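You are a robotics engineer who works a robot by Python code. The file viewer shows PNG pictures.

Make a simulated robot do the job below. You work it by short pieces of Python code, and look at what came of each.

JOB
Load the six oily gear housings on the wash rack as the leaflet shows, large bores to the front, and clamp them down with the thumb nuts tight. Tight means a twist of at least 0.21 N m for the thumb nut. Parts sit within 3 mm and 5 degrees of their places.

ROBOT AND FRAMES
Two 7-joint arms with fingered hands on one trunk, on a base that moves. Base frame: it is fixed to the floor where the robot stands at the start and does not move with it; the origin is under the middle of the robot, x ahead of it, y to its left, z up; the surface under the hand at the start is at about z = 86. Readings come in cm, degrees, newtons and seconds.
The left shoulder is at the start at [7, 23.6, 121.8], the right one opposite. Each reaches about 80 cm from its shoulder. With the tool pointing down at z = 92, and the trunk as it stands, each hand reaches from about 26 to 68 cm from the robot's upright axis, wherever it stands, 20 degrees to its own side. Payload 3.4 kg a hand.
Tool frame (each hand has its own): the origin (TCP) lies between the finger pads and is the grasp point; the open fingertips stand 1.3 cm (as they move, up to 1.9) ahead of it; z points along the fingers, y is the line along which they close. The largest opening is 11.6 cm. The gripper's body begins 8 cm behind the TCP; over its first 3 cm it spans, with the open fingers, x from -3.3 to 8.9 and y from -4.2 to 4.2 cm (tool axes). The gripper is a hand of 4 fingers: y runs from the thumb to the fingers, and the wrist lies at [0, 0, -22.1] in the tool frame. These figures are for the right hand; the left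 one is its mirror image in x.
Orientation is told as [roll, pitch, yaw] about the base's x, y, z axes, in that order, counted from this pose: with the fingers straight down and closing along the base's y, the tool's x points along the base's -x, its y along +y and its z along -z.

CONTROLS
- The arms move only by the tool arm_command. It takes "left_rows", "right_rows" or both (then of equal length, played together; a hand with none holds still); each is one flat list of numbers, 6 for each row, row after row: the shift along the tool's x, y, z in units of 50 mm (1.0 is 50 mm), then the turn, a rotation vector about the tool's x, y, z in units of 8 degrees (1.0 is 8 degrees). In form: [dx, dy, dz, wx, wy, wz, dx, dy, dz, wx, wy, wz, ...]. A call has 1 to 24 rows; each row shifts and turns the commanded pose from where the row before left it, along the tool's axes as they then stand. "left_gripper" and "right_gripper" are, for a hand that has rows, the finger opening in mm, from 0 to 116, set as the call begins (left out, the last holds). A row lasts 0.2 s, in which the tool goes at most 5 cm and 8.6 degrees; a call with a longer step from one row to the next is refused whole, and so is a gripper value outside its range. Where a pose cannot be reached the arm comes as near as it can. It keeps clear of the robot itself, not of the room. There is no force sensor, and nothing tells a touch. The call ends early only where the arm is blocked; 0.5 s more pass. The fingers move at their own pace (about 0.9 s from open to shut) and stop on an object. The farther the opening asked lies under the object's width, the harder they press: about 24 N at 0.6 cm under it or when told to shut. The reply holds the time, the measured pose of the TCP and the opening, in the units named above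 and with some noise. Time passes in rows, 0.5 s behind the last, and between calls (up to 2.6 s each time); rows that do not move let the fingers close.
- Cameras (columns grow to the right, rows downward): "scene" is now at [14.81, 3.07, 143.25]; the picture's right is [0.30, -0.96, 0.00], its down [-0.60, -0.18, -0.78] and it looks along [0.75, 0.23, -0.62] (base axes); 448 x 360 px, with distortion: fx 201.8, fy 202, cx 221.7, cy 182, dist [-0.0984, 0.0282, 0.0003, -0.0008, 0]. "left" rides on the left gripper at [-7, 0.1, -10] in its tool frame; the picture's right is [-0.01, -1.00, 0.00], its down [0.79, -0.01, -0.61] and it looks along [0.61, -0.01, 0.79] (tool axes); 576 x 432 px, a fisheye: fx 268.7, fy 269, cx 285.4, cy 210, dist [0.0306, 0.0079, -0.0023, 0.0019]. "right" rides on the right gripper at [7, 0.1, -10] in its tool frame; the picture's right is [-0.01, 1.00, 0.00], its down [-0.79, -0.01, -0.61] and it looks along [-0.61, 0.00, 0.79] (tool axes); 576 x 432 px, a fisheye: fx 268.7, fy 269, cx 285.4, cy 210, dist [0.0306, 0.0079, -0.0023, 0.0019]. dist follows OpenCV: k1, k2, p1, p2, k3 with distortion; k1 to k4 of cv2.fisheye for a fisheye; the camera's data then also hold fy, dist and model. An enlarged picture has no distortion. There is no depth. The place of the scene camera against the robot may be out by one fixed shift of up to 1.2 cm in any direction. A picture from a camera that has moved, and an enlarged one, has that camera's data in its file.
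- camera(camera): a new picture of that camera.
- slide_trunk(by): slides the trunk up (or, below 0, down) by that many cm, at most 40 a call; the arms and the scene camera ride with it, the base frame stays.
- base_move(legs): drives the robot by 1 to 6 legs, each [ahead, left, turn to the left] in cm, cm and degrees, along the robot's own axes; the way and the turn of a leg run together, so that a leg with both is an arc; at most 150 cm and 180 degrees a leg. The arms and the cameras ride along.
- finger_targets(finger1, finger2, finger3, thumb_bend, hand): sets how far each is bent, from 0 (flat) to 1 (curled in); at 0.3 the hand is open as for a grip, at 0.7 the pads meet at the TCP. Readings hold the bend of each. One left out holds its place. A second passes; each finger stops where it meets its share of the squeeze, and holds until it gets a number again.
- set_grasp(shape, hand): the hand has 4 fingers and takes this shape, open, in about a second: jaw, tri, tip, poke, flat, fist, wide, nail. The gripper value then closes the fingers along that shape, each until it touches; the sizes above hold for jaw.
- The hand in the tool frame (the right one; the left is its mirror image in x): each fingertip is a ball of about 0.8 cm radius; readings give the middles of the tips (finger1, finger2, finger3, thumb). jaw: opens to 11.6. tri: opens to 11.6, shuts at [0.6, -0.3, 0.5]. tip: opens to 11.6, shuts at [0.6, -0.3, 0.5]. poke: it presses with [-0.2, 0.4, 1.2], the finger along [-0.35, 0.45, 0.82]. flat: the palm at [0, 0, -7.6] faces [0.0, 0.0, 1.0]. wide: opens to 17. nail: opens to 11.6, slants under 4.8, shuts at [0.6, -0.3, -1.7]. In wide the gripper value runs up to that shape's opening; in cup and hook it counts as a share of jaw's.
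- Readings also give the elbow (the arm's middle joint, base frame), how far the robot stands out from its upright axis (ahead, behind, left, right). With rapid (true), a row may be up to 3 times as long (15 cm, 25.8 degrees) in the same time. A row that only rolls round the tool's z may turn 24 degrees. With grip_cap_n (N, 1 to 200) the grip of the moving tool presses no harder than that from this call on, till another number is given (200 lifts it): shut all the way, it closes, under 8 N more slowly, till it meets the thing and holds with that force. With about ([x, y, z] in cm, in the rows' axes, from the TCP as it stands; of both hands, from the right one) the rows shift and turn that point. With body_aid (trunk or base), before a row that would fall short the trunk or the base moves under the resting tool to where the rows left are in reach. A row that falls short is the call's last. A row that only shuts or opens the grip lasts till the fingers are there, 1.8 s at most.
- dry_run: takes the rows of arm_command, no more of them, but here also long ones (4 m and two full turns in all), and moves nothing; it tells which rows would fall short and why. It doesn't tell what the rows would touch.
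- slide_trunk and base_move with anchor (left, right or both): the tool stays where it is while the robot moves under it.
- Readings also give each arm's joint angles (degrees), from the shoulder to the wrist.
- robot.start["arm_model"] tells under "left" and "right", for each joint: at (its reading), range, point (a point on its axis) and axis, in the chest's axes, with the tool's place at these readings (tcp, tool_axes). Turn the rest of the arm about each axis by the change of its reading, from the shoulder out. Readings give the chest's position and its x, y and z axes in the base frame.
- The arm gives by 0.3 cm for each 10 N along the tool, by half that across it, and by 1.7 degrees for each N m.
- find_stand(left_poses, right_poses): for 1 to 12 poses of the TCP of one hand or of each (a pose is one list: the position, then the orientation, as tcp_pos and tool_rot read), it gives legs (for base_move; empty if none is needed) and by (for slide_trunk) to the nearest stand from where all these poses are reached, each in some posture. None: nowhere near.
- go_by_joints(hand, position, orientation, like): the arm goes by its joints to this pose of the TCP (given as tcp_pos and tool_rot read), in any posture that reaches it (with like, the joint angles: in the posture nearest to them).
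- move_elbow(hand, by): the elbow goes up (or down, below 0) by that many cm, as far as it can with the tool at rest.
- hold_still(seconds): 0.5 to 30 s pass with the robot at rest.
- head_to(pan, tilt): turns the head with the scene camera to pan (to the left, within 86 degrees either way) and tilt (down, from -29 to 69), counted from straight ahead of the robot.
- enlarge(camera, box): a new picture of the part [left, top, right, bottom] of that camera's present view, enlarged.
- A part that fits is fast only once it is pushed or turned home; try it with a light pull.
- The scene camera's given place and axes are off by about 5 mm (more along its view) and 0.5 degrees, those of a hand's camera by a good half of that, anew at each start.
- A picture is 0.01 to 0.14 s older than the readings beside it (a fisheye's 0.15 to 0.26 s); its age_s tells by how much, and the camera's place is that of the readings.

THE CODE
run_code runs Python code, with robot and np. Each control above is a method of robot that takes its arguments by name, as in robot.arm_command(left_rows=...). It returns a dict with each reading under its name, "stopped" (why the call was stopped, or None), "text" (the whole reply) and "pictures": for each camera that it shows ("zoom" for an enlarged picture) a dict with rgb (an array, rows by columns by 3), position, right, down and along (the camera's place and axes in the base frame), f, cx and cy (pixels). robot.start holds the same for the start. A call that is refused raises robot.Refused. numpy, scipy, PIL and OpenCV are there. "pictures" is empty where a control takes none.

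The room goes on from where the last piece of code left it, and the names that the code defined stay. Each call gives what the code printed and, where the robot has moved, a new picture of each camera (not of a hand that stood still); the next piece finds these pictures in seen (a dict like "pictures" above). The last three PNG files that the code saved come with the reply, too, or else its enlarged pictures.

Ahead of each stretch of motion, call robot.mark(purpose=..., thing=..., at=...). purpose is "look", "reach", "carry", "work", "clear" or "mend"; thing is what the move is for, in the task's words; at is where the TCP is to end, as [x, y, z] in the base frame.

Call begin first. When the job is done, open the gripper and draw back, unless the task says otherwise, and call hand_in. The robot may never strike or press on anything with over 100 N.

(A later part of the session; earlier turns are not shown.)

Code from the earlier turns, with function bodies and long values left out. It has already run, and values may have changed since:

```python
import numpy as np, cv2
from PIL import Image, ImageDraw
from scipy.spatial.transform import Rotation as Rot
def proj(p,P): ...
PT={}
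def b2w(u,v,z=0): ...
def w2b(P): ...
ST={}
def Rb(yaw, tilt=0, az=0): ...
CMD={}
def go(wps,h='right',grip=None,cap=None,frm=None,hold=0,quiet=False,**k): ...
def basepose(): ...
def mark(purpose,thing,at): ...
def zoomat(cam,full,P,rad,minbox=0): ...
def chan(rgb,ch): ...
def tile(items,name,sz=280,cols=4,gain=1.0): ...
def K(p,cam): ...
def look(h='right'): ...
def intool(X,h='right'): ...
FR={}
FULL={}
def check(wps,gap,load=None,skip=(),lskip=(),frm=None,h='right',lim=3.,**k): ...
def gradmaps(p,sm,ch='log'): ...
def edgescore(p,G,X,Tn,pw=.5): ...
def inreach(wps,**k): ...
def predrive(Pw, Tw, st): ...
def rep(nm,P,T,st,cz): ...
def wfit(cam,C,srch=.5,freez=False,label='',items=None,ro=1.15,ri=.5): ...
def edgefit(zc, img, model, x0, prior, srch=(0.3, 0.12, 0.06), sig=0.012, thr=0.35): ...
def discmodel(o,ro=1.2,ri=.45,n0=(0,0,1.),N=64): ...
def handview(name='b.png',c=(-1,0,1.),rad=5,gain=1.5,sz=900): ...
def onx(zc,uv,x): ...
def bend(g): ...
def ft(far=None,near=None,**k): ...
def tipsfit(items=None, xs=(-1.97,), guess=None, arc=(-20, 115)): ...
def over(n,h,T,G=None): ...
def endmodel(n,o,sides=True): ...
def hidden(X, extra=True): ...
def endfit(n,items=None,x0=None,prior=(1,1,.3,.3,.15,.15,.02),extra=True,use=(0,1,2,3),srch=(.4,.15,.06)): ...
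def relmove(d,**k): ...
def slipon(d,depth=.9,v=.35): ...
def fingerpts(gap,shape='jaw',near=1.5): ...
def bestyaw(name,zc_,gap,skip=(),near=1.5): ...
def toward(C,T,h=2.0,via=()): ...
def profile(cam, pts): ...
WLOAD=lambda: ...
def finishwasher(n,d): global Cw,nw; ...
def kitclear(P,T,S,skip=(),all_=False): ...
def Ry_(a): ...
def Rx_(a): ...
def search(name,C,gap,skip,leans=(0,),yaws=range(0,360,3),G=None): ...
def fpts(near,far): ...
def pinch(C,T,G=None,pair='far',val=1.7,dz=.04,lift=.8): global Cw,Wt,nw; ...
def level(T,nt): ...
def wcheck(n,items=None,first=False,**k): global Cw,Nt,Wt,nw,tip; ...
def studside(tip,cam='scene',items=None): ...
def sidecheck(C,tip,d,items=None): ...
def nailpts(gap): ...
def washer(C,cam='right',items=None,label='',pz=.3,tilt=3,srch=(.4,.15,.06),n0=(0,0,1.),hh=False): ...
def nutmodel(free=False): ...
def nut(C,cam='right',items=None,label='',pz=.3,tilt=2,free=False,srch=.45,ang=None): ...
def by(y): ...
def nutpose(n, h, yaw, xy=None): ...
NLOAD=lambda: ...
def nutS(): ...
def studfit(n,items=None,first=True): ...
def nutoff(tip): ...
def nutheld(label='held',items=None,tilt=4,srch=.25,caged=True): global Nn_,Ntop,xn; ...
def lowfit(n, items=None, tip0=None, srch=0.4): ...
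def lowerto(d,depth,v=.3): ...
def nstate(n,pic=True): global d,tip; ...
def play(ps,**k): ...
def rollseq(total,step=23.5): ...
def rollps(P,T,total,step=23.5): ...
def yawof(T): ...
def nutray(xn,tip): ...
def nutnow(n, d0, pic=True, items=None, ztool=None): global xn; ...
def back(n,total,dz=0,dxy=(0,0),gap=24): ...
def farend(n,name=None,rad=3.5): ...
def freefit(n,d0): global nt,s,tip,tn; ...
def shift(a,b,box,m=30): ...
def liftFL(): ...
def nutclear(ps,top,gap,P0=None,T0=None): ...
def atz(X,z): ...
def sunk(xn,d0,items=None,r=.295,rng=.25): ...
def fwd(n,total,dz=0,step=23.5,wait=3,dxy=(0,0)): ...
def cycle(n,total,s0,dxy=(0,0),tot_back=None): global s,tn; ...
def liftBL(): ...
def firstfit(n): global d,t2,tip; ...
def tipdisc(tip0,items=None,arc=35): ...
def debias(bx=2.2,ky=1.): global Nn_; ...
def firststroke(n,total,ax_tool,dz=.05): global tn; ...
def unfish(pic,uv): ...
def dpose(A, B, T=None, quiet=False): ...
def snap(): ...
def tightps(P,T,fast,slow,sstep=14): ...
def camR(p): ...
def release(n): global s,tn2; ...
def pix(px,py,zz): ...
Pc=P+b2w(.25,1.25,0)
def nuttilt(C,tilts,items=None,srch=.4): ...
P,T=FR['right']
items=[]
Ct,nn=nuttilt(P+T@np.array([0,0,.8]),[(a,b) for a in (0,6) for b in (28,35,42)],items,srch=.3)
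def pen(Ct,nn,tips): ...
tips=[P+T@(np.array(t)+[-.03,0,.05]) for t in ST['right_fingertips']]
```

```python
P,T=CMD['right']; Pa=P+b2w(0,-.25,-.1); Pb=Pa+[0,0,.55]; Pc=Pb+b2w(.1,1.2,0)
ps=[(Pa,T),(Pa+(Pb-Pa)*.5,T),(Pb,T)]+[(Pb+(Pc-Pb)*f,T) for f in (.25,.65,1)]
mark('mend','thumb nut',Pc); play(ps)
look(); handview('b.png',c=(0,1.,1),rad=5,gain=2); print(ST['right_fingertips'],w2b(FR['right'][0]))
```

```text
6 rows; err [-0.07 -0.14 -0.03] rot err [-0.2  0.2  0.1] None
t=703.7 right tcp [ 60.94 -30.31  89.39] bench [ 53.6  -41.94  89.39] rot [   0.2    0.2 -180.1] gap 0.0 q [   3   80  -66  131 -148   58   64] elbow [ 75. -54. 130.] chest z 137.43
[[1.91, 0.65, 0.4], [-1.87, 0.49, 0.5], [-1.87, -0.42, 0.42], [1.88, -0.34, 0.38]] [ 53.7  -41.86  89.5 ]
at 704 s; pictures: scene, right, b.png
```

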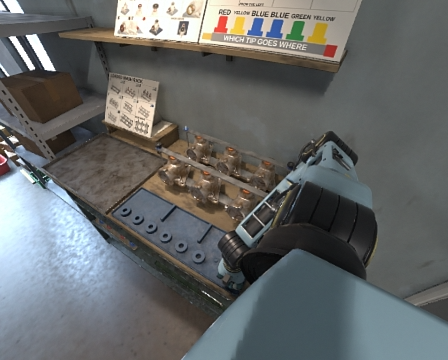

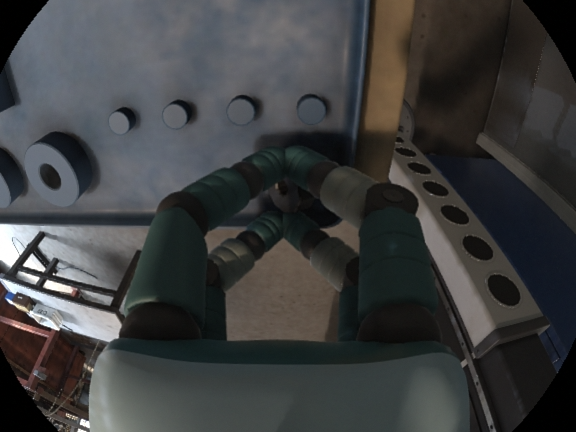

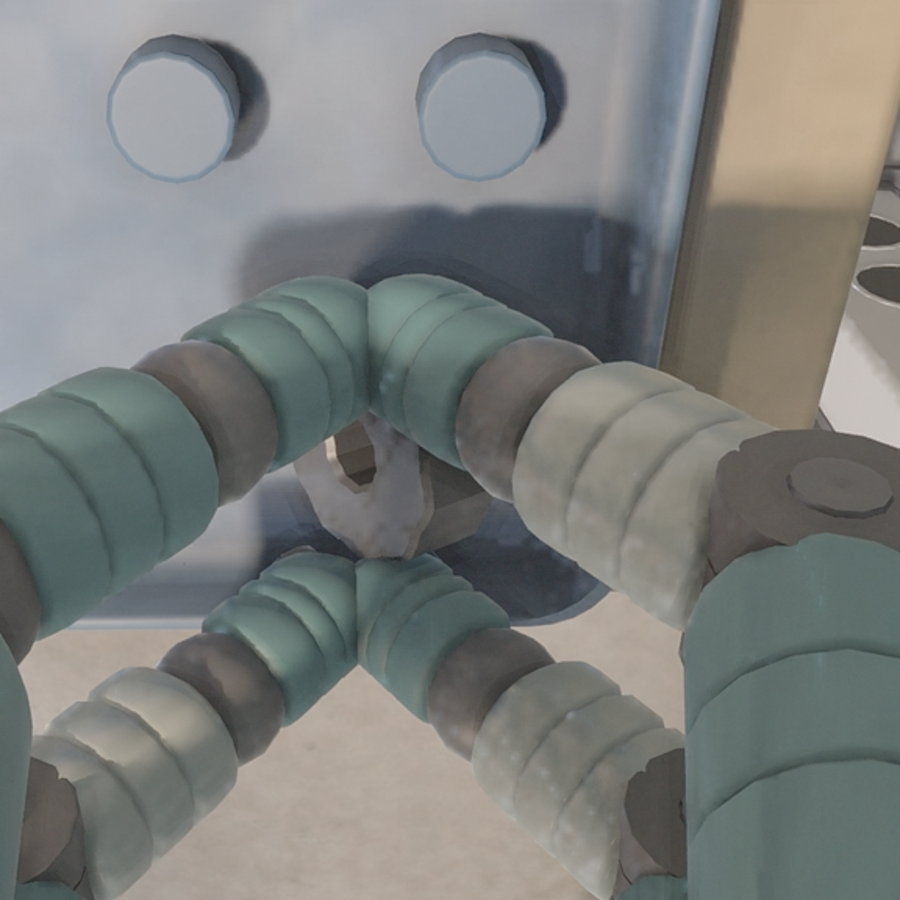

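```python
P,T=FR['right']; items=[]; Ct,nn=nuttilt(P+T@np.array([0,0,1.15]),[(a,b) for a in (0,8) for b in (44,50,56)],items,srch=.3); tile(items,'a.png',sz=650,gain=1.8)
tips=[P+T@(np.array(t)+[-.03,0,.05]) for t in ST['right_fingertips']]; print(pen(Ct,nn,tips)); handview('b.png',c=(0,0.3,1),rad=2.3,gain=2)
def lows(Ct,nn,rc=.8):
    dn=-np.array([0,0,1.])+nn*nn[2]; dn/=np.linalg.norm(dn); print('knob low edge',w2b(Ct-nn*1.22+dn*1.45),'collar low edge',w2b(Ct-nn*1.8+dn*rc))
lows(Ct,nn)
```

```text
top [ 53.68 -41.84  88.14] in tool [-0.03 -0.03  1.36] lean u,v [ 5.  52.4] inl 0.86
[(np.float64(0.01), 18), (np.float64(0.16), 0), (np.float64(-0.11), 54), (np.float64(-0.31), 68)]
knob low edge [ 53.67 -41.94  86.24] collar low edge [ 53.57 -42.79  86.41]
at 704 s; pictures: a.png, b.png
```

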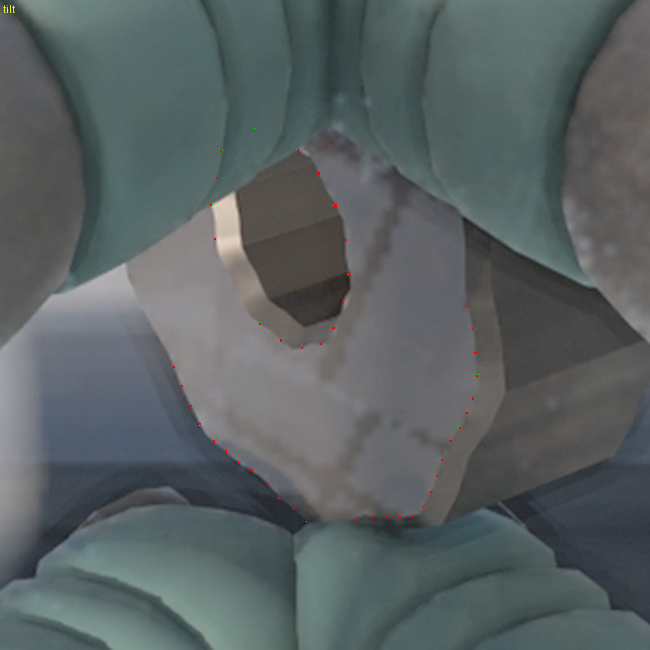

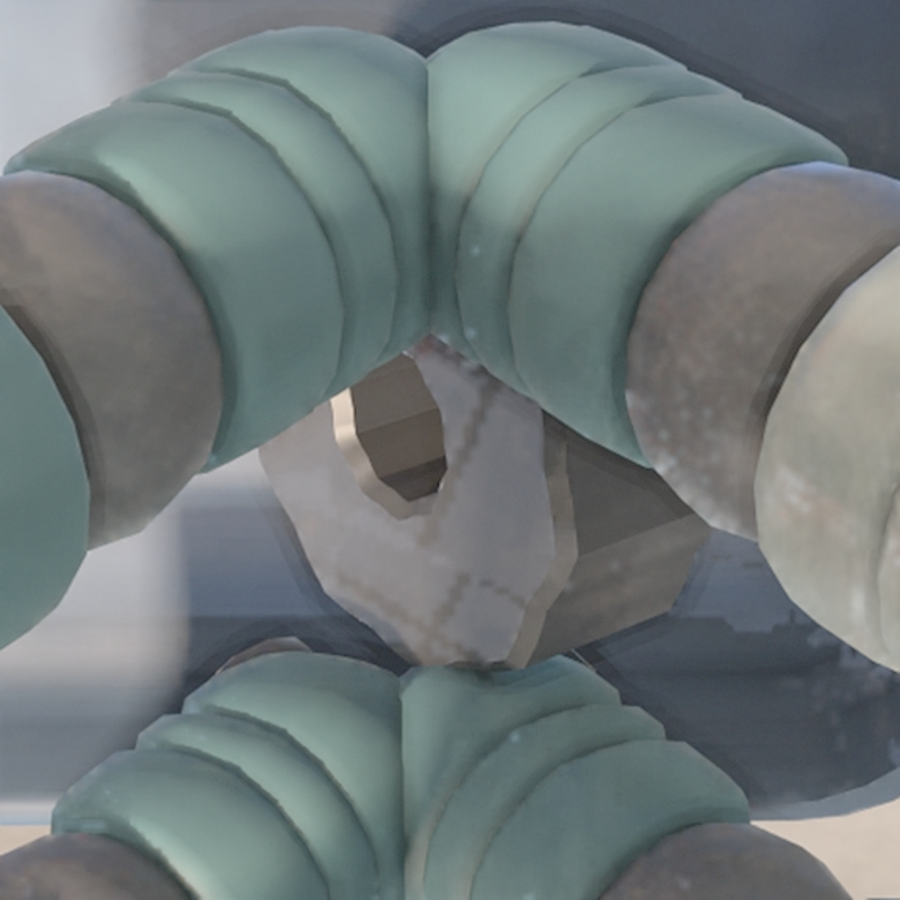

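```python
P,T=CMD['right']; Pb=P+[0,0,.32]; Pc=Pb+b2w(0,1.4,0)
ps=[(Pb,T)]+[(Pb+(Pc-Pb)*f,T) for f in (.2,.6,1)]
mark('mend','thumb nut',Pc); play(ps)
look(); handview('b.png',c=(0,1.,1),rad=5,gain=2); print(ST['right_fingertips'],w2b(FR['right'][0]))
```

```text
4 rows; err [ 0.16 -0.09 -0.09] rot err [-0.1  0.2  0.1] None
t=705.0 right tcp [ 60.87 -28.84  89.65] bench [ 53.83 -40.49  89.65] rot [   0.1    0.2 -180.1] gap 0.0 q [   5   79  -65  130 -145   59   62] elbow [ 75. -53. 130.] chest z 137.41
[[1.91, 0.65, 0.4], [-1.87, 0.49, 0.5], [-1.87, -0.42, 0.42], [1.88, -0.34, 0.38]] [ 53.79 -40.25  89.63]
at 705 s; pictures: scene, right, b.png
```

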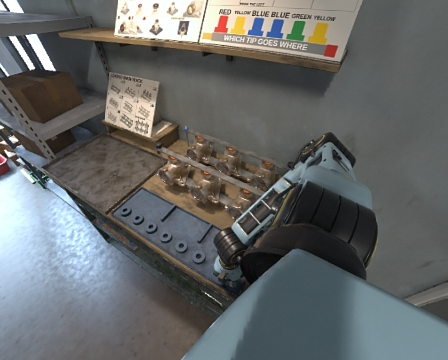

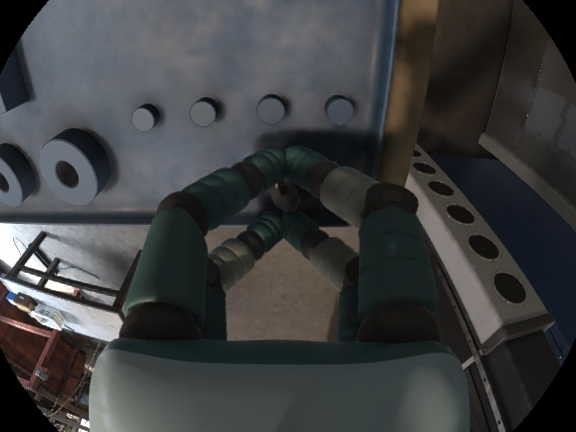

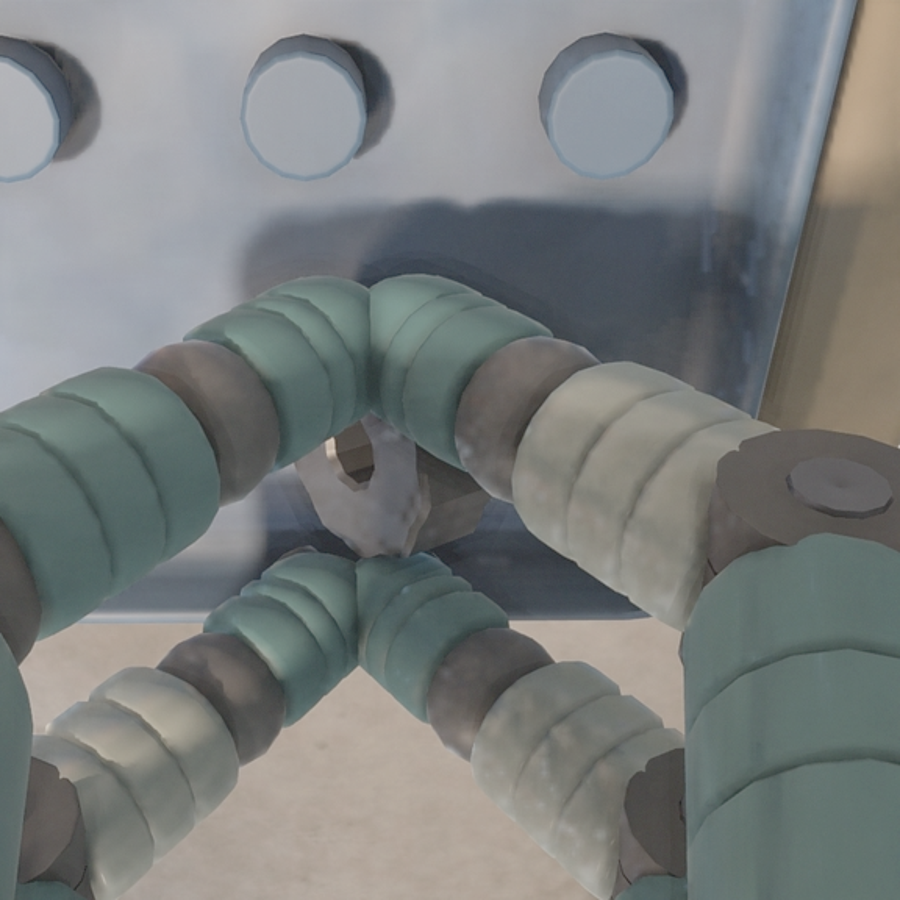

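```python
P,T=CMD['right']; u0,v0,z0=w2b(P); print(u0,v0,z0)
ps=[(b2w(u0,v0+dv,z_),T) for dv,z_ in ((0,89.4),(-.15,89.2),(-.55,89.02),(-1.0,88.97),(-1.45,88.95),(-1.8,88.95))]
mark('mend','thumb nut',ps[-1][0]); play(ps)
look(); handview('b.png',c=(0,1.,1),rad=5,gain=2); print(ST['right_fingertips'],w2b(FR['right'][0]))
P,T=FR['right']; items=[]; Ct,nn=nuttilt(P+T@np.array([0,0,.9]),[(0,b) for b in (0,8,16,24)],items,srch=.3); tile(items,'a.png',sz=550,gain=1.8)
```

```text
53.670000000000016 -40.400000000000006 89.74000000000001
6 rows; err [-0.08  0.02  0.01] rot err [-0.   0.1  0.2] None
t=706.5 right tcp [ 60.98 -30.54  88.96] bench [ 53.59 -42.18  88.96] rot [   0.     0.1 -180.2] gap 0.0 q [   2   80  -66  131 -149   57   65] elbow [ 75. -54. 130.] chest z 137.35
[[1.86, 0.5, 0.4], [-1.88, 0.45, 0.39], [-1.93, -0.29, 0.35], [1.9, -0.1, 0.32]] [ 53.61 -42.09  89.01]
top [ 53.54 -41.79  88.11] in tool [-0.07 -0.31  0.9 ] lean u,v [-0.  10.3] inl 0.79
at 707 s; pictures: scene, right, b.png, a.png
```

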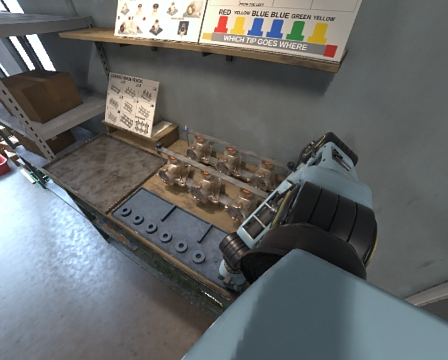

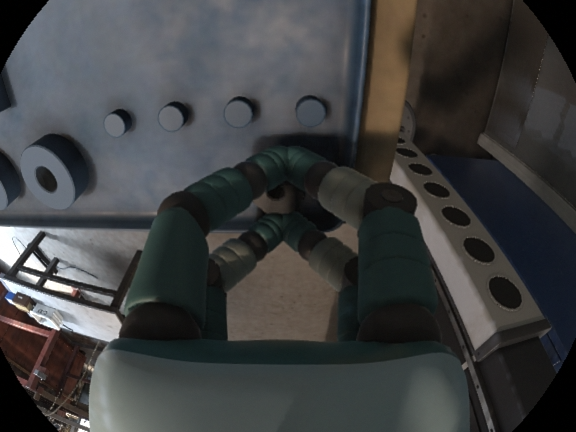

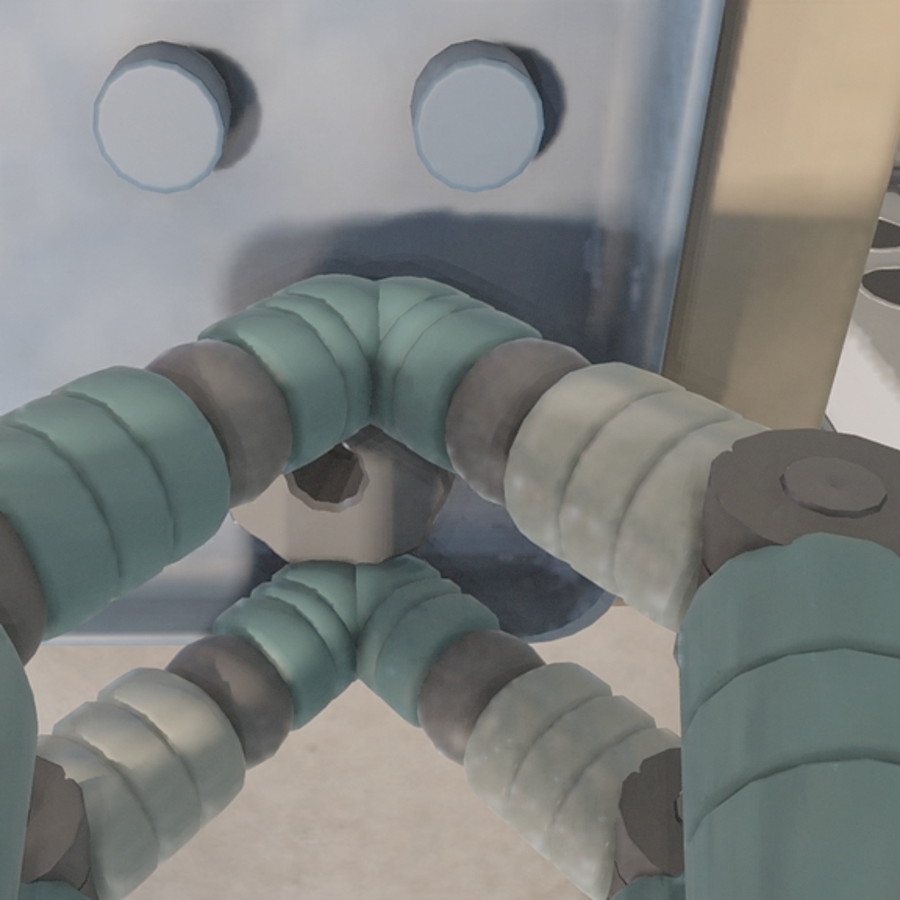

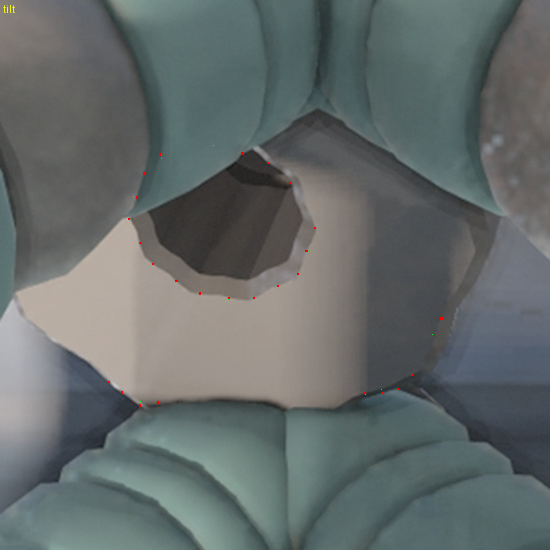

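```python
P,T=CMD['right']; mark('mend','thumb nut',P); play([(P,T)],right_gripper=20)
```

```text
1 rows; err [ 0.02  0.15 -0.08] rot err [-0.1  0.2  0.1] None
t=708.0 right tcp [ 61.05 -30.4   88.87] bench [ 53.69 -42.05  88.87] rot [   0.1    0.2 -180.1] gap 2.02 q [   2   79  -66  131 -149   57   65] elbow [ 74. -54. 130.] chest z 137.35
at 708 s; pictures: scene, right
```

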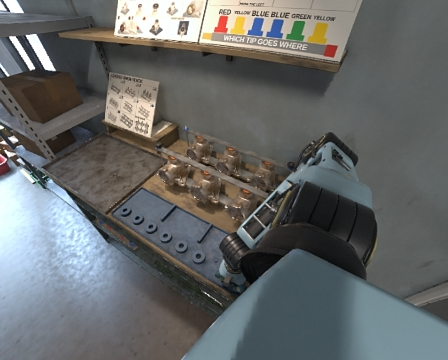

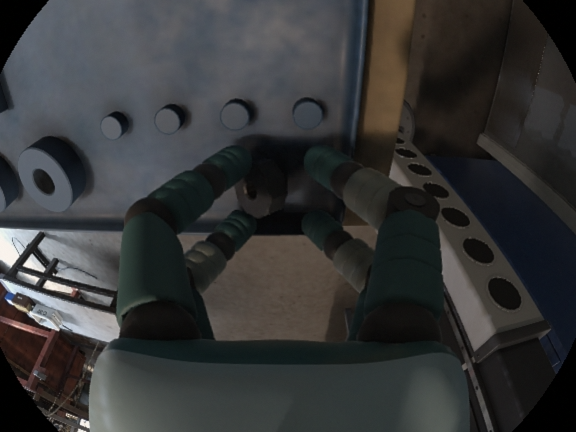

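```python
look(); handview('b.png',c=(0,1.,1),rad=5,gain=2); print(ST['right_fingertips'],w2b(FR['right'][0]))
P,T=FR['right']; items=[]; xn=nut(P+T@np.array([-.05,0,0.85]),items=items,label='n4',tilt=2,pz=.1,srch=.7); tile(items,'a.png',sz=500,gain=1.6); print(intool(atz(xn[:3],88.12)))
```

```text
[[1.85, 1.61, 0.42], [-1.94, 1.58, 0.4], [-1.86, -2.0, 0.53], [1.91, -1.78, 0.53]] [ 53.68 -42.05  88.8 ]
nut n4 [ 54.08 -41.67  88.08] in tool [ 0.39 -0.38  0.72] turn 9.5 tilt [2.9 6.3] [] inl 0.52 rms 0.014
[ 0.42 -0.38  0.68]
at 708 s; pictures: b.png, a.png
```

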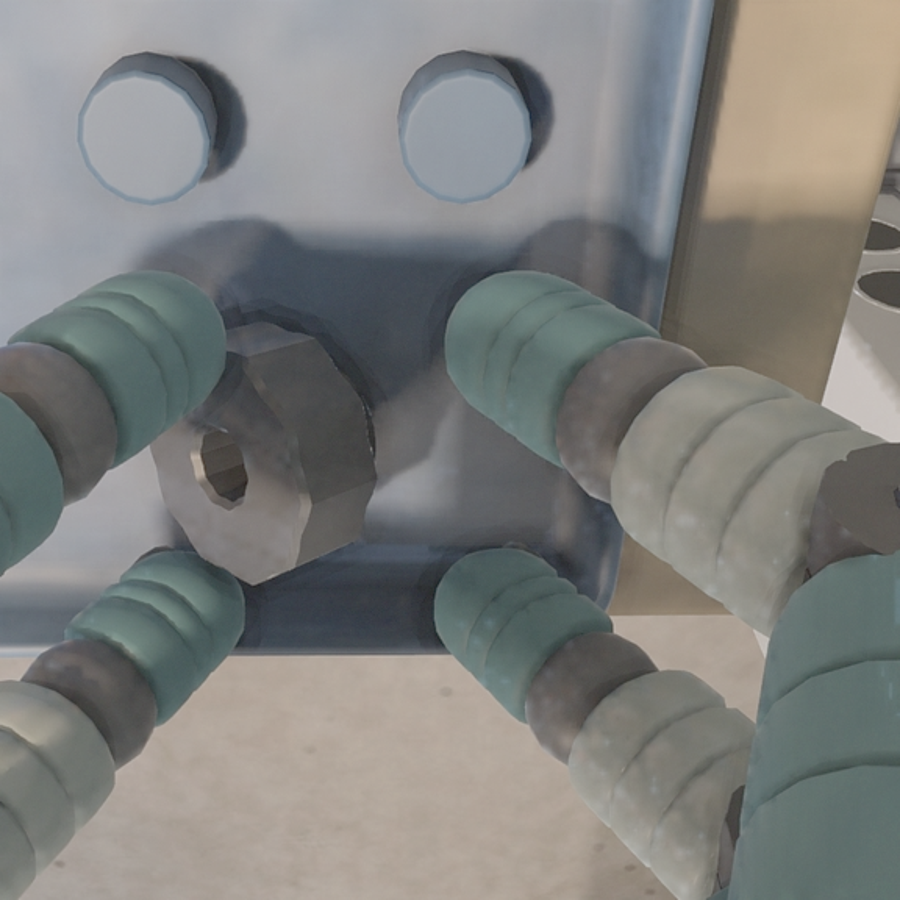

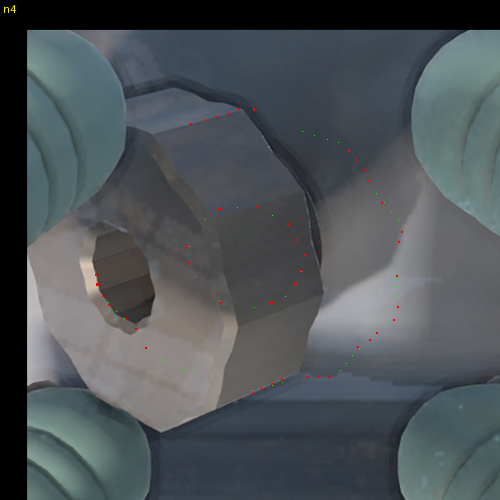

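```python
P,T=FR['right']; items=[]; Ct,nn=nuttilt(P+T@np.array([-.05,-1.6,.75]),[(a,b) for a in (0,) for b in (38,44,50,56)],items,srch=.42); tile(items,'a.png',sz=650,gain=1.8); lows(Ct,nn)
tips=[P+T@(np.array(t)+[-.03,0,.05]) for t in ST['right_fingertips']]; print(pen(Ct,nn,tips),[w2b(t) for t in tips])
```

```text
top [ 53.8  -40.63  88.05] in tool [ 0.12 -1.42  0.74] lean u,v [ 1.6 42.4] inl 0.46
knob low edge [ 53.81 -40.38  86.18] collar low edge [ 53.78 -41.25  86.19]
[(np.float64(-0.84), -21), (np.float64(-1.02), -21), (np.float64(0.02), 40), (np.float64(0.25), 58)] [array([ 55.5 , -43.66,  88.34]), array([ 51.71, -43.63,  88.34]), array([ 51.79, -40.05,  88.21]), array([ 55.56, -40.27,  88.23])]
at 708 s; pictures: a.png
```

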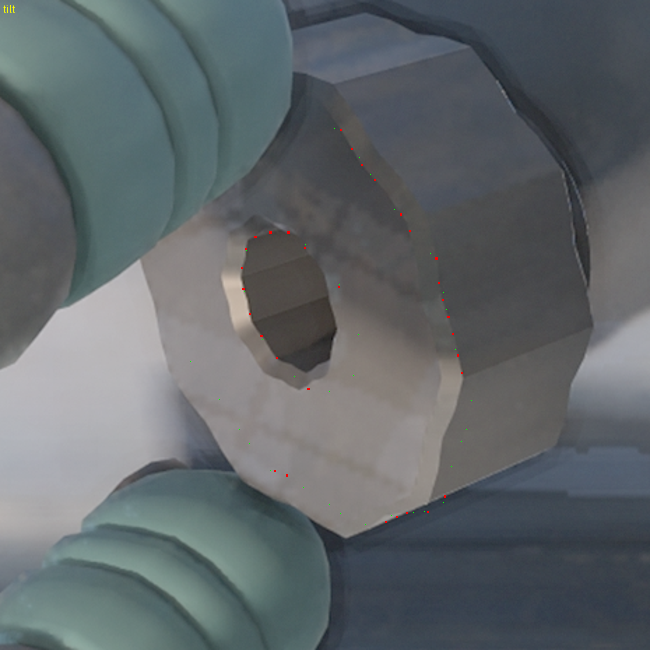

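```python
z=zoomat('right',FULL['right'],P+T@np.array([-.05,-1.3,1.]),2.3); zc=K(z,'right'); Hh,Ww=z['rgb'].shape[:2]
Image.fromarray((255*(z['rgb']/255.)**(1/2)).astype(np.uint8)).resize((900,900),Image.BICUBIC).save('b.png')
items=[]; Ct,nn=nuttilt(P+T@np.array([-.15,-1.55,.85]),[(a,b) for a in (-4,2) for b in (46,50,54)],items,srch=.18); tile(items,'a.png',sz=650,gain=1.8); lows(Ct,nn); print(pen(Ct,nn,tips))
```

```text
top [ 53.73 -40.59  87.95] in tool [ 0.05 -1.46  0.85] lean u,v [ 5.8 45.3] inl 0.51
knob low edge [ 53.75 -40.46  86.06] collar low edge [ 53.63 -41.32  86.13]
[(np.float64(-0.93), -18), (np.float64(-0.99), -30), (np.float64(0.12), 38), (np.float64(0.07), 64)]
at 708 s; pictures: b.png, a.png
```

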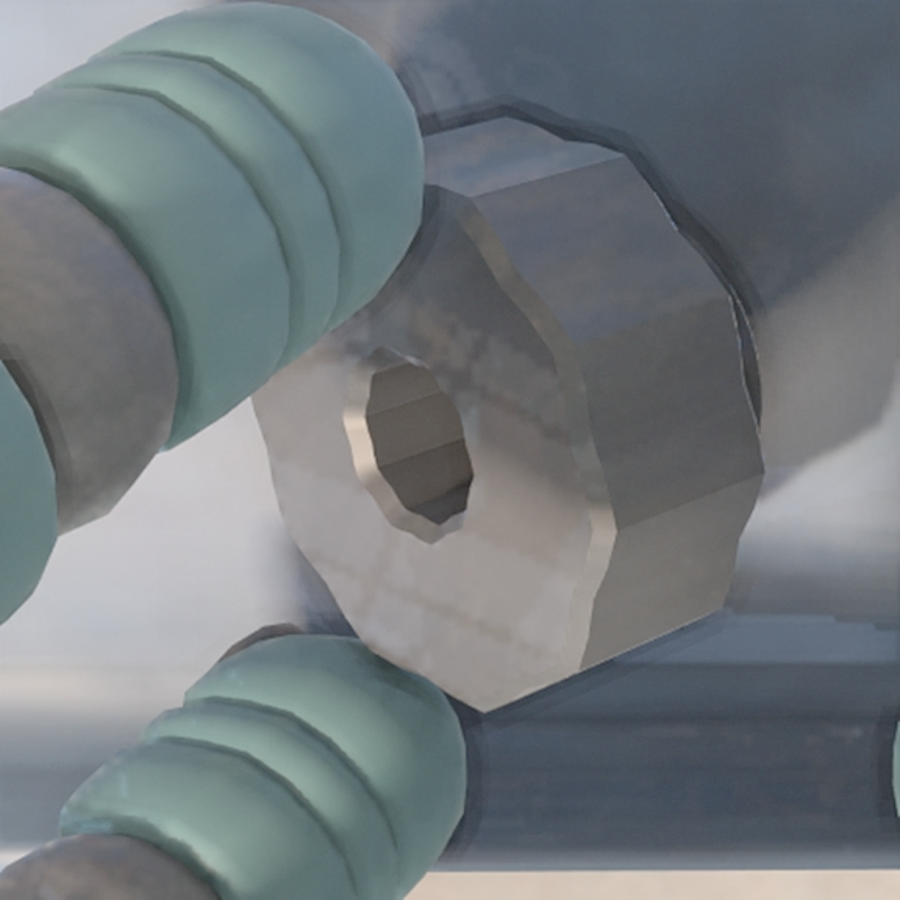

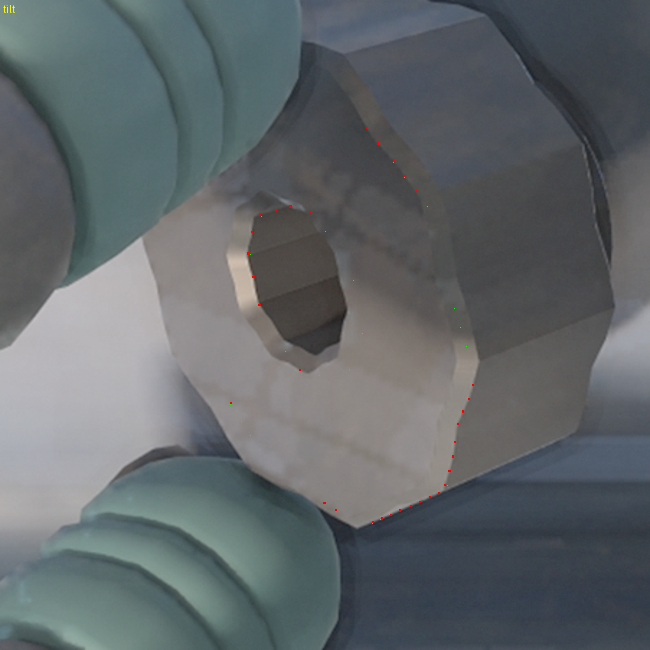

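```python
from scipy.optimize import least_squares
sc_=900/Ww
def frame(x):
    n=np.r_[np.tan(np.radians(x[3])),np.tan(np.radians(x[4])),1]; n=b2w(*n); n/=np.linalg.norm(n); e1=b2w(1,0,0)-n*(n@b2w(1,0,0)); e1/=np.linalg.norm(e1); return b2w(*x[:3]),n,e1,np.cross(n,e1)
def pt(x,r,k,h):
    C,n,e1,e2=frame(x); a=np.radians(x[5]-36*k); return C-n*h+r*(np.cos(a)*e1+np.sin(a)*e2)
obs=[(1.5,0,'c',(468,197)),(1.5,0,'t',(625,153)),(1.5,1,'t',(728,297)),(1.5,2,'c',(615,527)),(1.5,2,'t',(763,472)),(1.5,3,'c',(580,668)),(1.5,3,'t',(722,608)),(1.5,4,'c',(485,712)),(1.44,2,0,(591,533)),(1.44,1,0,(552,352)),(0,0,0,(410,445))]
def res(x): return np.concatenate([proj(zc,np.array([pt(x,r,k,{'c':.08,'t':x[6]}.get(h,0))]))[0]*sc_-p for r,k,h,p in obs])
s_=min((least_squares(res,[53.7,-40.55,88.0,0,48,a0,1.2]) for a0 in (-20,-40,-60)),key=lambda s:s.cost); x=s_.x; print(x.round(2),np.abs(s_.fun).max())
Ct,nn,e1,e2=frame(x); print('in tool',intool(Ct))
for rc in (.8,.9,1.0,1.1,1.2):
    for H in (1.7,1.8,1.9):
        a=np.linspace(0,6.28,200)[:,None]; uv=proj(zc,Ct-nn*H+rc*(np.cos(a)*e1+np.sin(a)*e2))*sc_; dd=[np.linalg.norm(uv-p,axis=1).min()*np.sign(uv[:,0].max()-761) for p in ((738,300),(752,345),(761,400))]; print(rc,H,np.round(dd),end=' | ')
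    print()
for rc in (.8,1.,1.1): lows(Ct,nn,rc)
print(pen(Ct,nn,tips))
```

```text
[ 53.85 -40.51  88.    11.55  46.   -12.05   1.11] 3.0252753320415877
in tool [ 0.16 -1.54  0.8 ]
0.8 1.7 [-12. -10. -11.] | 0.8 1.8 [2. 4. 3.] | 0.8 1.9 [15. 18. 14.] | 
0.9 1.7 [1. 3. 3.] | 0.9 1.8 [14. 17. 15.] | 0.9 1.9 [28. 30. 28.] | 
1.0 1.7 [13. 15. 15.] | 1.0 1.8 [27. 29. 28.] | 1.0 1.9 [40. 43. 41.] | 
1.1 1.7 [26. 28. 28.] | 1.1 1.8 [39. 42. 41.] | 1.1 1.9 [53. 56. 54.] | 
1.2 1.7 [38. 41. 41.] | 1.2 1.8 [52. 55. 54.] | 1.2 1.9 [66. 68. 68.] | 
knob low edge [ 53.87 -40.4   86.11] collar low edge [ 53.7  -41.25  86.18]
knob low edge [ 53.87 -40.4   86.11] collar low edge [ 53.73 -41.11  86.03]
knob low edge [ 53.87 -40.4   86.11] collar low edge [ 53.74 -41.05  85.96]
[(np.float64(-0.94), -19), (np.float64(-1.11), -35), (np.float64(0.11), 20), (np.float64(0.15), 73)]
at 708 s; pictures: none, as the robot has not moved
```

```python
Pm,Tm=FR['right']; o=np.array(zc['position'])
for dz_ in (.8,.65):
    C0=o+(Ct-o)*((Pm[2]-dz_-o[2])/(Ct[2]-o[2])); dn=-np.array([0,0,1.])+nn*nn[2]; dn/=np.linalg.norm(dn); piv=C0-nn*1.8+dn*.8; ax=np.cross(nn,[0,0,1.]); th0=np.degrees(np.arcsin(np.linalg.norm(ax))); ax/=np.linalg.norm(ax)
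    print('depth',dz_,'upright centre',w2b(piv+Rot.from_rotvec(ax*np.radians(th0)).apply(C0-piv)),'lean',th0.round(1))
    for dv,dz in ((0,0),(.3,.05),(.6,.15),(.9,.3),(1.1,.5),(1.1,.7)):
        row=[]
        for th in (46,38,30,22,12,0):
            R=Rot.from_rotvec(ax*np.radians(th0-th)); pp=pen(piv+R.apply(C0-piv),R.apply(nn),[t+b2w(0,-dv,dz) for t in tips[2:]]); row.append('%5.2f/%5.2f'%(pp[0][0],pp[1][0]))
        print((dv,dz),' '.join(row))
```

```text
depth 0.8 upright centre [ 53.55 -42.03  87.98] lean 46.5
(0, 0)  0.11/ 0.15  0.06/ 0.07 -0.01/-0.00 -0.10/-0.08 -0.23/-0.22 -0.42/-0.46
(0.3, 0.05)  0.18/ 0.30  0.18/ 0.20  0.13/ 0.12  0.05/ 0.04 -0.06/-0.08 -0.23/-0.29
(0.6, 0.15)  0.18/ 0.36  0.23/ 0.28  0.21/ 0.19  0.16/ 0.10  0.06/-0.01 -0.09/-0.18
(0.9, 0.3)  0.12/ 0.32  0.21/ 0.27  0.23/ 0.19  0.19/ 0.10  0.09/-0.01 -0.04/-0.14
(1.1, 0.5)  0.02/ 0.19  0.13/ 0.17  0.17/ 0.09  0.12/-0.00  0.00/-0.11 -0.13/-0.24
(1.1, 0.7) -0.06/ 0.07  0.04/ 0.04  0.04/-0.06 -0.04/-0.17 -0.17/-0.28 -0.30/-0.40
depth 0.65 upright centre [ 53.64 -42.06  88.13] lean 46.5
(0, 0)  0.04/ 0.27  0.00/ 0.20 -0.07/ 0.13 -0.15/ 0.04 -0.29/-0.12 -0.48/-0.37
(0.3, 0.05)  0.10/ 0.43  0.11/ 0.34  0.07/ 0.26  0.01/ 0.18 -0.11/ 0.04 -0.28/-0.19
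(0.6, 0.15)  0.11/ 0.52  0.15/ 0.43  0.16/ 0.34  0.12/ 0.26  0.03/ 0.14 -0.11/-0.05
(0.9, 0.3)  0.07/ 0.47  0.14/ 0.44  0.19/ 0.35  0.18/ 0.26  0.10/ 0.16 -0.02/ 0.01
(1.1, 0.5) -0.01/ 0.35  0.09/ 0.34  0.15/ 0.26  0.14/ 0.16  0.05/ 0.06 -0.07/-0.07
(1.1, 0.7) -0.08/ 0.24  0.02/ 0.21  0.05/ 0.10  0.01/-0.00 -0.09/-0.11 -0.22/-0.22
at 708 s; pictures: none, as the robot has not moved
```

```python
P,T=CMD['right']
ps=[(P+b2w(0,-dv,dz),T) for dv,dz in ((.3,.1),(.6,.25),(.85,.45),(1.0,.75),(1.0,1.1))]
mark('mend','thumb nut',ps[-1][0]); play(ps)
```

```text
5 rows; err [ 0.1   0.04 -0.08] rot err [-0.1  0.2  0.2] None
t=709.4 right tcp [ 61.35 -31.47  89.97] bench [ 53.77 -43.16  89.97] rot [   0.1    0.2 -180.2] gap 2.0 q [   1   82  -66  134 -150   56   67] elbow [ 75. -54. 131.] chest z 137.35
at 709 s; pictures: scene, right
```

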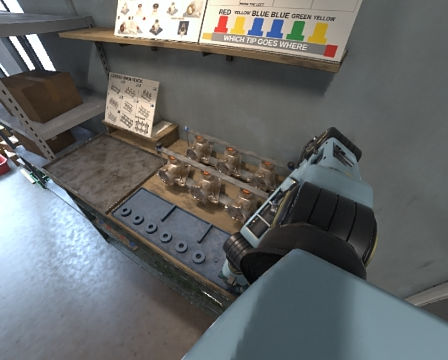

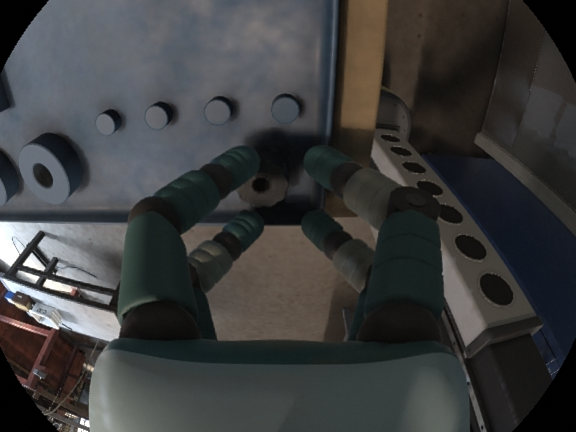

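```python
look(); handview('b.png',c=(0,0.,1.5),rad=5,gain=2); print(ST['right_fingertips'],w2b(FR['right'][0]))
P,T=FR['right']; items=[]; xn=nut(b2w(53.6,-42.05,88.1),items=items,label='n4',tilt=1,pz=.1,srch=.5); tile(items,'a.png',sz=500,gain=1.6); print(intool(atz(xn[:3],88.12)))
```

```text
[[1.87, 1.74, 0.43], [-1.95, 1.79, 0.5], [-1.89, -1.82, 0.54], [1.91, -1.78, 0.53]] [ 53.73 -43.    89.88]
nut n4 [ 53.58 -41.91  88.17] in tool [-0.15 -1.09  1.71] turn 32.0 tilt [0.5 0.7] [] inl 0.83 rms 0.008
[-0.18 -1.09  1.76]
at 709 s; pictures: b.png, a.png
```

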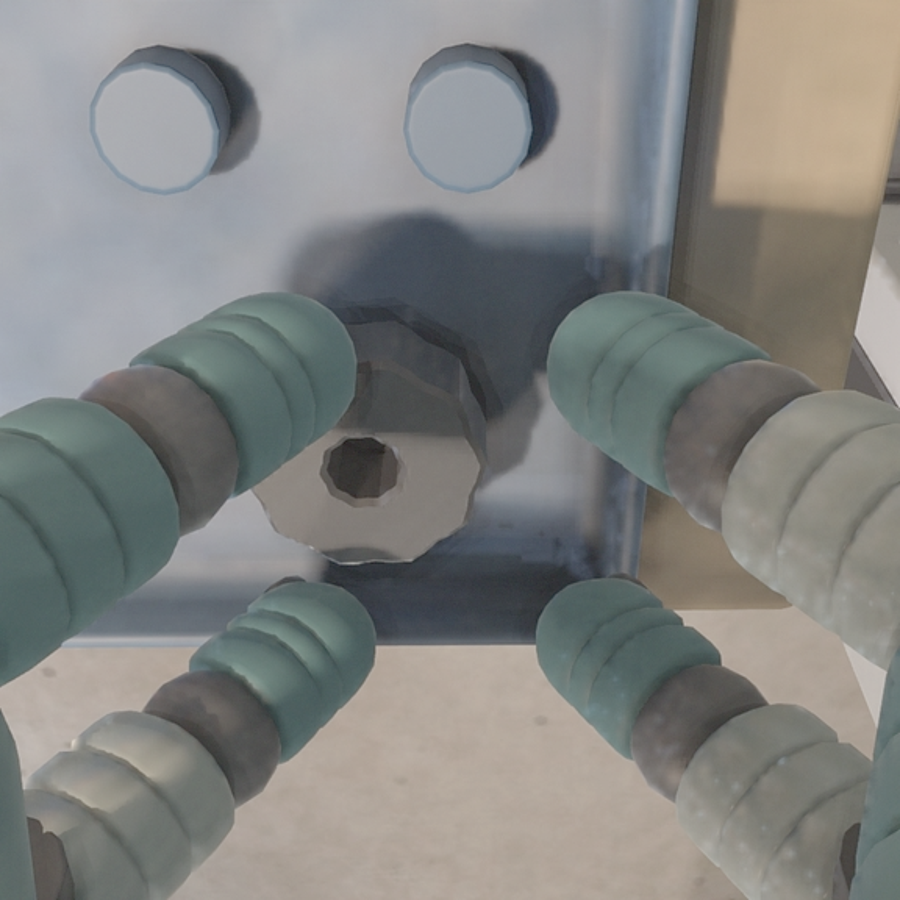

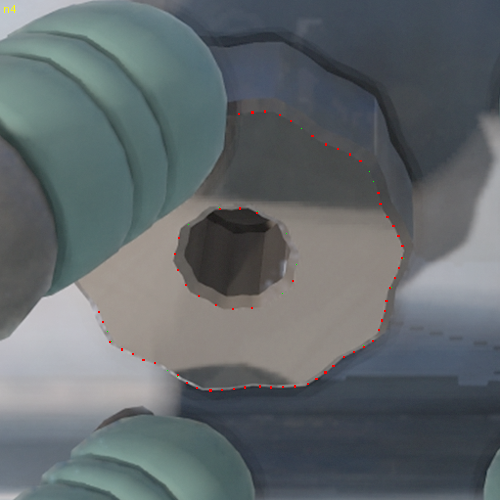

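```python
P,T=CMD['right']; Pa=P+T@np.array([-.14,-1.14,.15]); Pg=Pa-[0,0,1.8]
mark('reach','thumb nut',Pg); go([(Pa,T,.5),(Pg,T,.55)],frm=CMD['right'],rad=.15,ramp=1)
look(); items=[]; P,T=FR['right']; xn=nut(P+T@np.array([-.03,.0,-.1]),items=items,label='n4',tilt=1,pz=.1); tile(items,'a.png',sz=500,gain=1.6); handview('b.png',c=(0,0.5,1),rad=5); print(ST['right_fingertips']); print(intool(atz(xn[:3],88.12)),w2b(P))
```

```text
7 rows; err [ 0.08  0.05 -0.01]
t=711.4 right tcp [ 60.97 -30.39  88.09] bench [ 53.61 -42.03  88.09] rot [   0.1    0.2 -180.1] gap 2.0 q [   2   78  -66  129 -149   57   64] elbow [ 74. -54. 129.] chest z 137.39
nut n4 [ 53.62 -42.03  88.07] in tool [-0.03  0.09 -0.06] turn 31.2 tilt [-0.1 -0.5] [] inl 0.78 rms 0.009
[[1.87, 1.74, 0.43], [-1.95, 1.79, 0.5], [-1.89, -1.82, 0.54], [1.91, -1.78, 0.53]]
[ 0.01  0.09 -0.11] [ 53.64 -41.94  88.01]
at 711 s; pictures: scene, right, a.png, b.png
```

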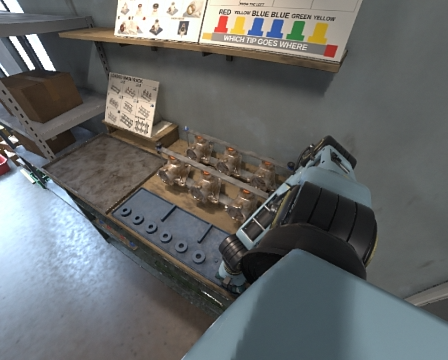

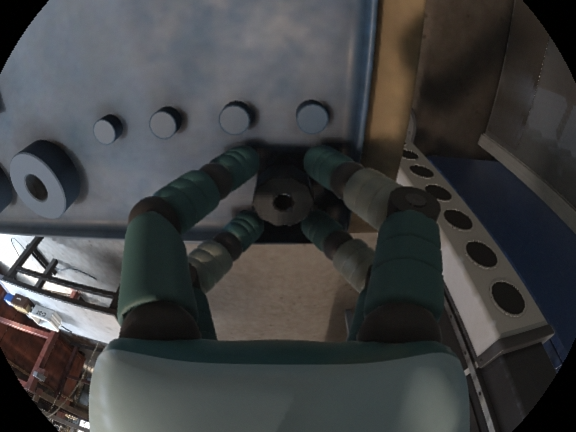

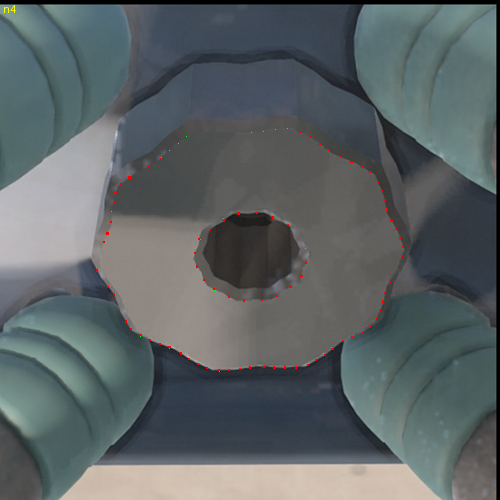

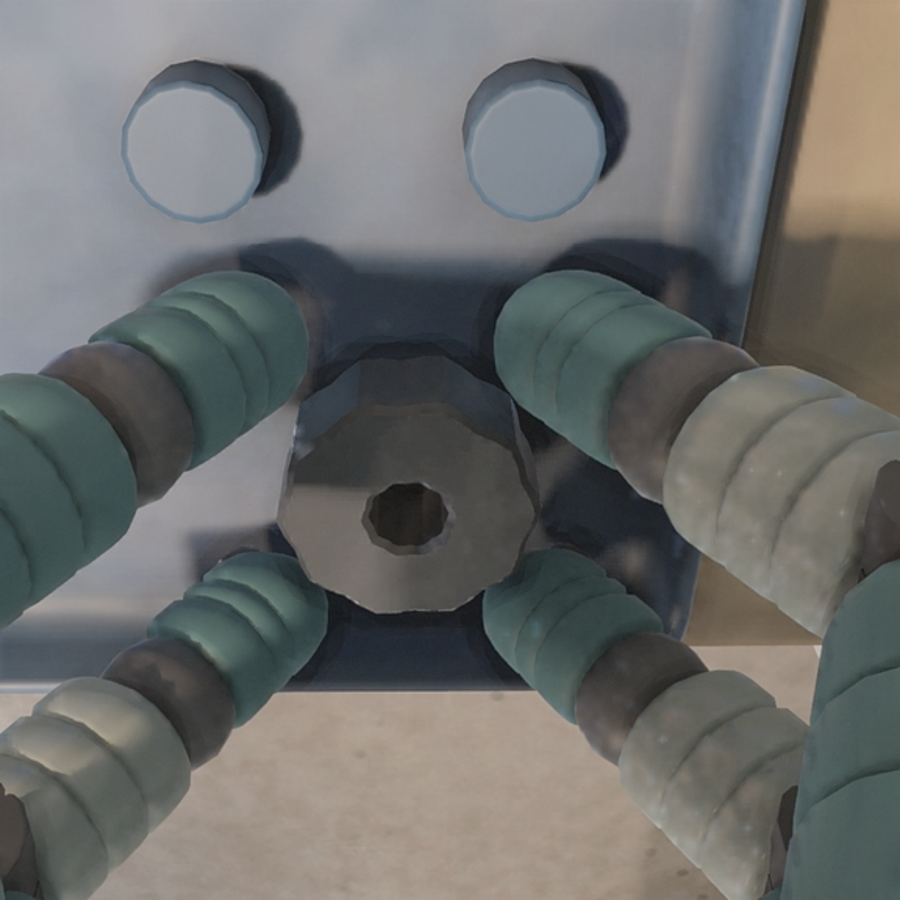

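```python
mark('reach','thumb nut',CMD['right'][0]); ft(far=0.0,near=0.0)
Ntop=np.array([-.03,0.05,-.1]); items=[]; nutheld(items=items); tile(items,'a.png',sz=500,gain=1.6); debias(2.2)
print(basepose()); st=(24.8,1,88)
for cz in (137.4,131):
    for yw in (265,170,60,-50): rep('BL%d'%yw,b2w(103.15,12.75,105.1),Rb(yw),st,cz)
PT['tBL']=b2w(103.2,12.7,105.05)
Pw,Tw=nutpose('BL',3.3,245); Ph,Th=predrive(Pw,Tw,st); print(w2b(Ph),yawof(Th))
P,T=CMD['right']
wps=[(P+b2w(0,.15,2.5),T,1.2),(b2w(58,-38,96),Rb(190)),(b2w(72,-42.5,109.7),Rb(212)),(Ph,Th)]
check(wps,gap=0.2,load=NLOAD()); inreach(wps,rad=3.,w=8.3)
```

```text
t=712.7 gap 0.06 bend [0.7, 0.7, 0.69, 0.7] tips [[1.88, 0.77, 0.5], [-1.86, 0.67, 0.45], [-1.87, -0.8, 0.47], [1.78, -0.83, 0.52]] None
nut held [ 53.46 -41.68  88.12] in tool [-0.11 -0.12 -0.05] turn 24.2 tilt [0.3 3.1] [] inl 0.84 rms 0.007
   top in tool [-0.08 -0.12 -0.09] tilt in tool [ 0.4 -3. ]
(np.float64(24.552404956888978), np.float64(-60.369988494556914), np.float64(87.99607836747676))
BL265 (24.8, 1, 88) 137.4 17 q1 -50..118 [  44  100  -94   44  -46   64 -154   76    4  139]
BL170 (24.8, 1, 88) 137.4 19 q1 -14..122 [ 46 100 -95  44 -47  65 -58  76   4 139]
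BL60 (24.8, 1, 88) 137.4 16 q1 -63..130 [ 37 100 -90  44 -43  63  51  76   5 139]
BL-50 (24.8, 1, 88) 137.4 7 q1 17..142 [  61  100 -103   44  -54   66  163   76    4  138]
BL265 (24.8, 1, 88) 131 17 q1 -36..116 [  43  107  -82   49  -54   72 -150   76    2  135]
BL170 (24.8, 1, 88) 131 19 q1 -14..120 [ 48 107 -84  49 -57  73 -54  76   2 135]
BL60 (24.8, 1, 88) 131 16 q1 -50..127 [ 38 108 -81  49 -51  71  54  76   3 136]
BL-50 (24.8, 1, 88) 131 7 q1 24..135 [ 59 107 -88  49 -65  75 167  76   1 134]
[103.09 -48.65 110.06] -115.0717533066645
clearance: {'hand-kit': (-2.3, [54.0, -42.0, 88.0]), 'load-studFR': (2.9, [81.0, -44.0, 110.0]), 'load-kit': (-2.7, [54.0, -42.0, 88.0])}
dry 19 rows: every row is in reach
at 713 s; pictures: scene, right, a.png
```

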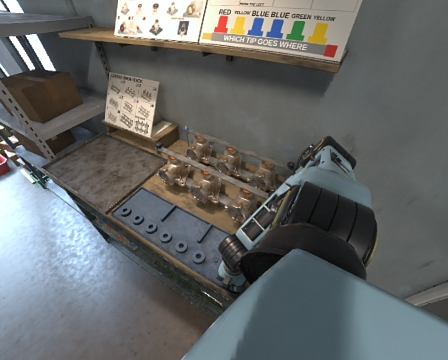

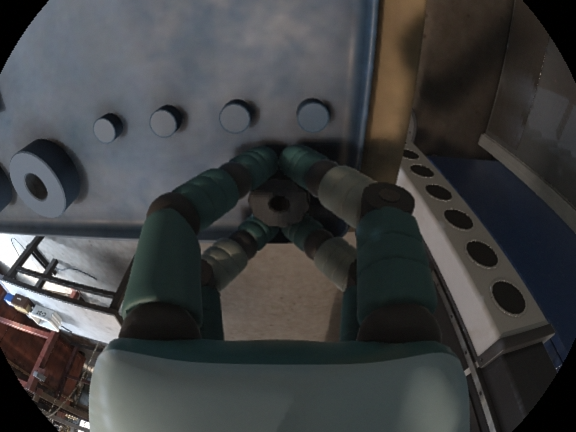

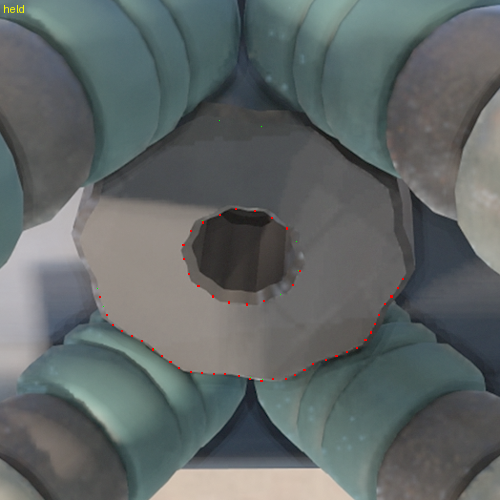

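```python
debias(-1.4); Pw,Tw=nutpose('BL',3.3,252); Ph,Th=predrive(Pw,Tw,st)
wps=[(P+b2w(0,.15,2.5),T,1.2),(b2w(58,-38,96),Rb(190)),(b2w(72,-42.5,109.7),Rb(215)),(Ph,Th)]
if inreach(wps,rad=3.,w=8.3):
    mark('carry','thumb nut',Pw); r=go(wps,frm=CMD['right'],rad=3.,w=8.3)
    items=[]; nutheld(items=items); tile(items,'a.png',sz=500,gain=1.6); print(ST['stands out'],basepose())
```

```text
dry 19 rows: every row is in reach
19 rows; err [ 0.05 -0.09 -0.11]
t=717.9 right tcp [110.81 -27.01 109.95] bench [103.12 -48.74 109.95] rot [  -3.    1. -108.] gap 0.05 q [  48  103  -88   41  -50   74 -142] elbow [ 76. -58. 140.] chest z 137.43
nut held [103.24 -48.63 109.98] in tool [ 0.05  0.16 -0.13] turn 27.8 tilt [ 4.4 -1.9] [] inl 0.84 rms 0.010
   top in tool [-0.05  0.16  0.01] tilt in tool [0.5 1.9]
[56.6, 26.3, 53.2, 83.9] (np.float64(24.609168692653483), np.float64(-60.39184892232167), np.float64(88.00172772250544))
at 718 s; pictures: scene, right, a.png
```

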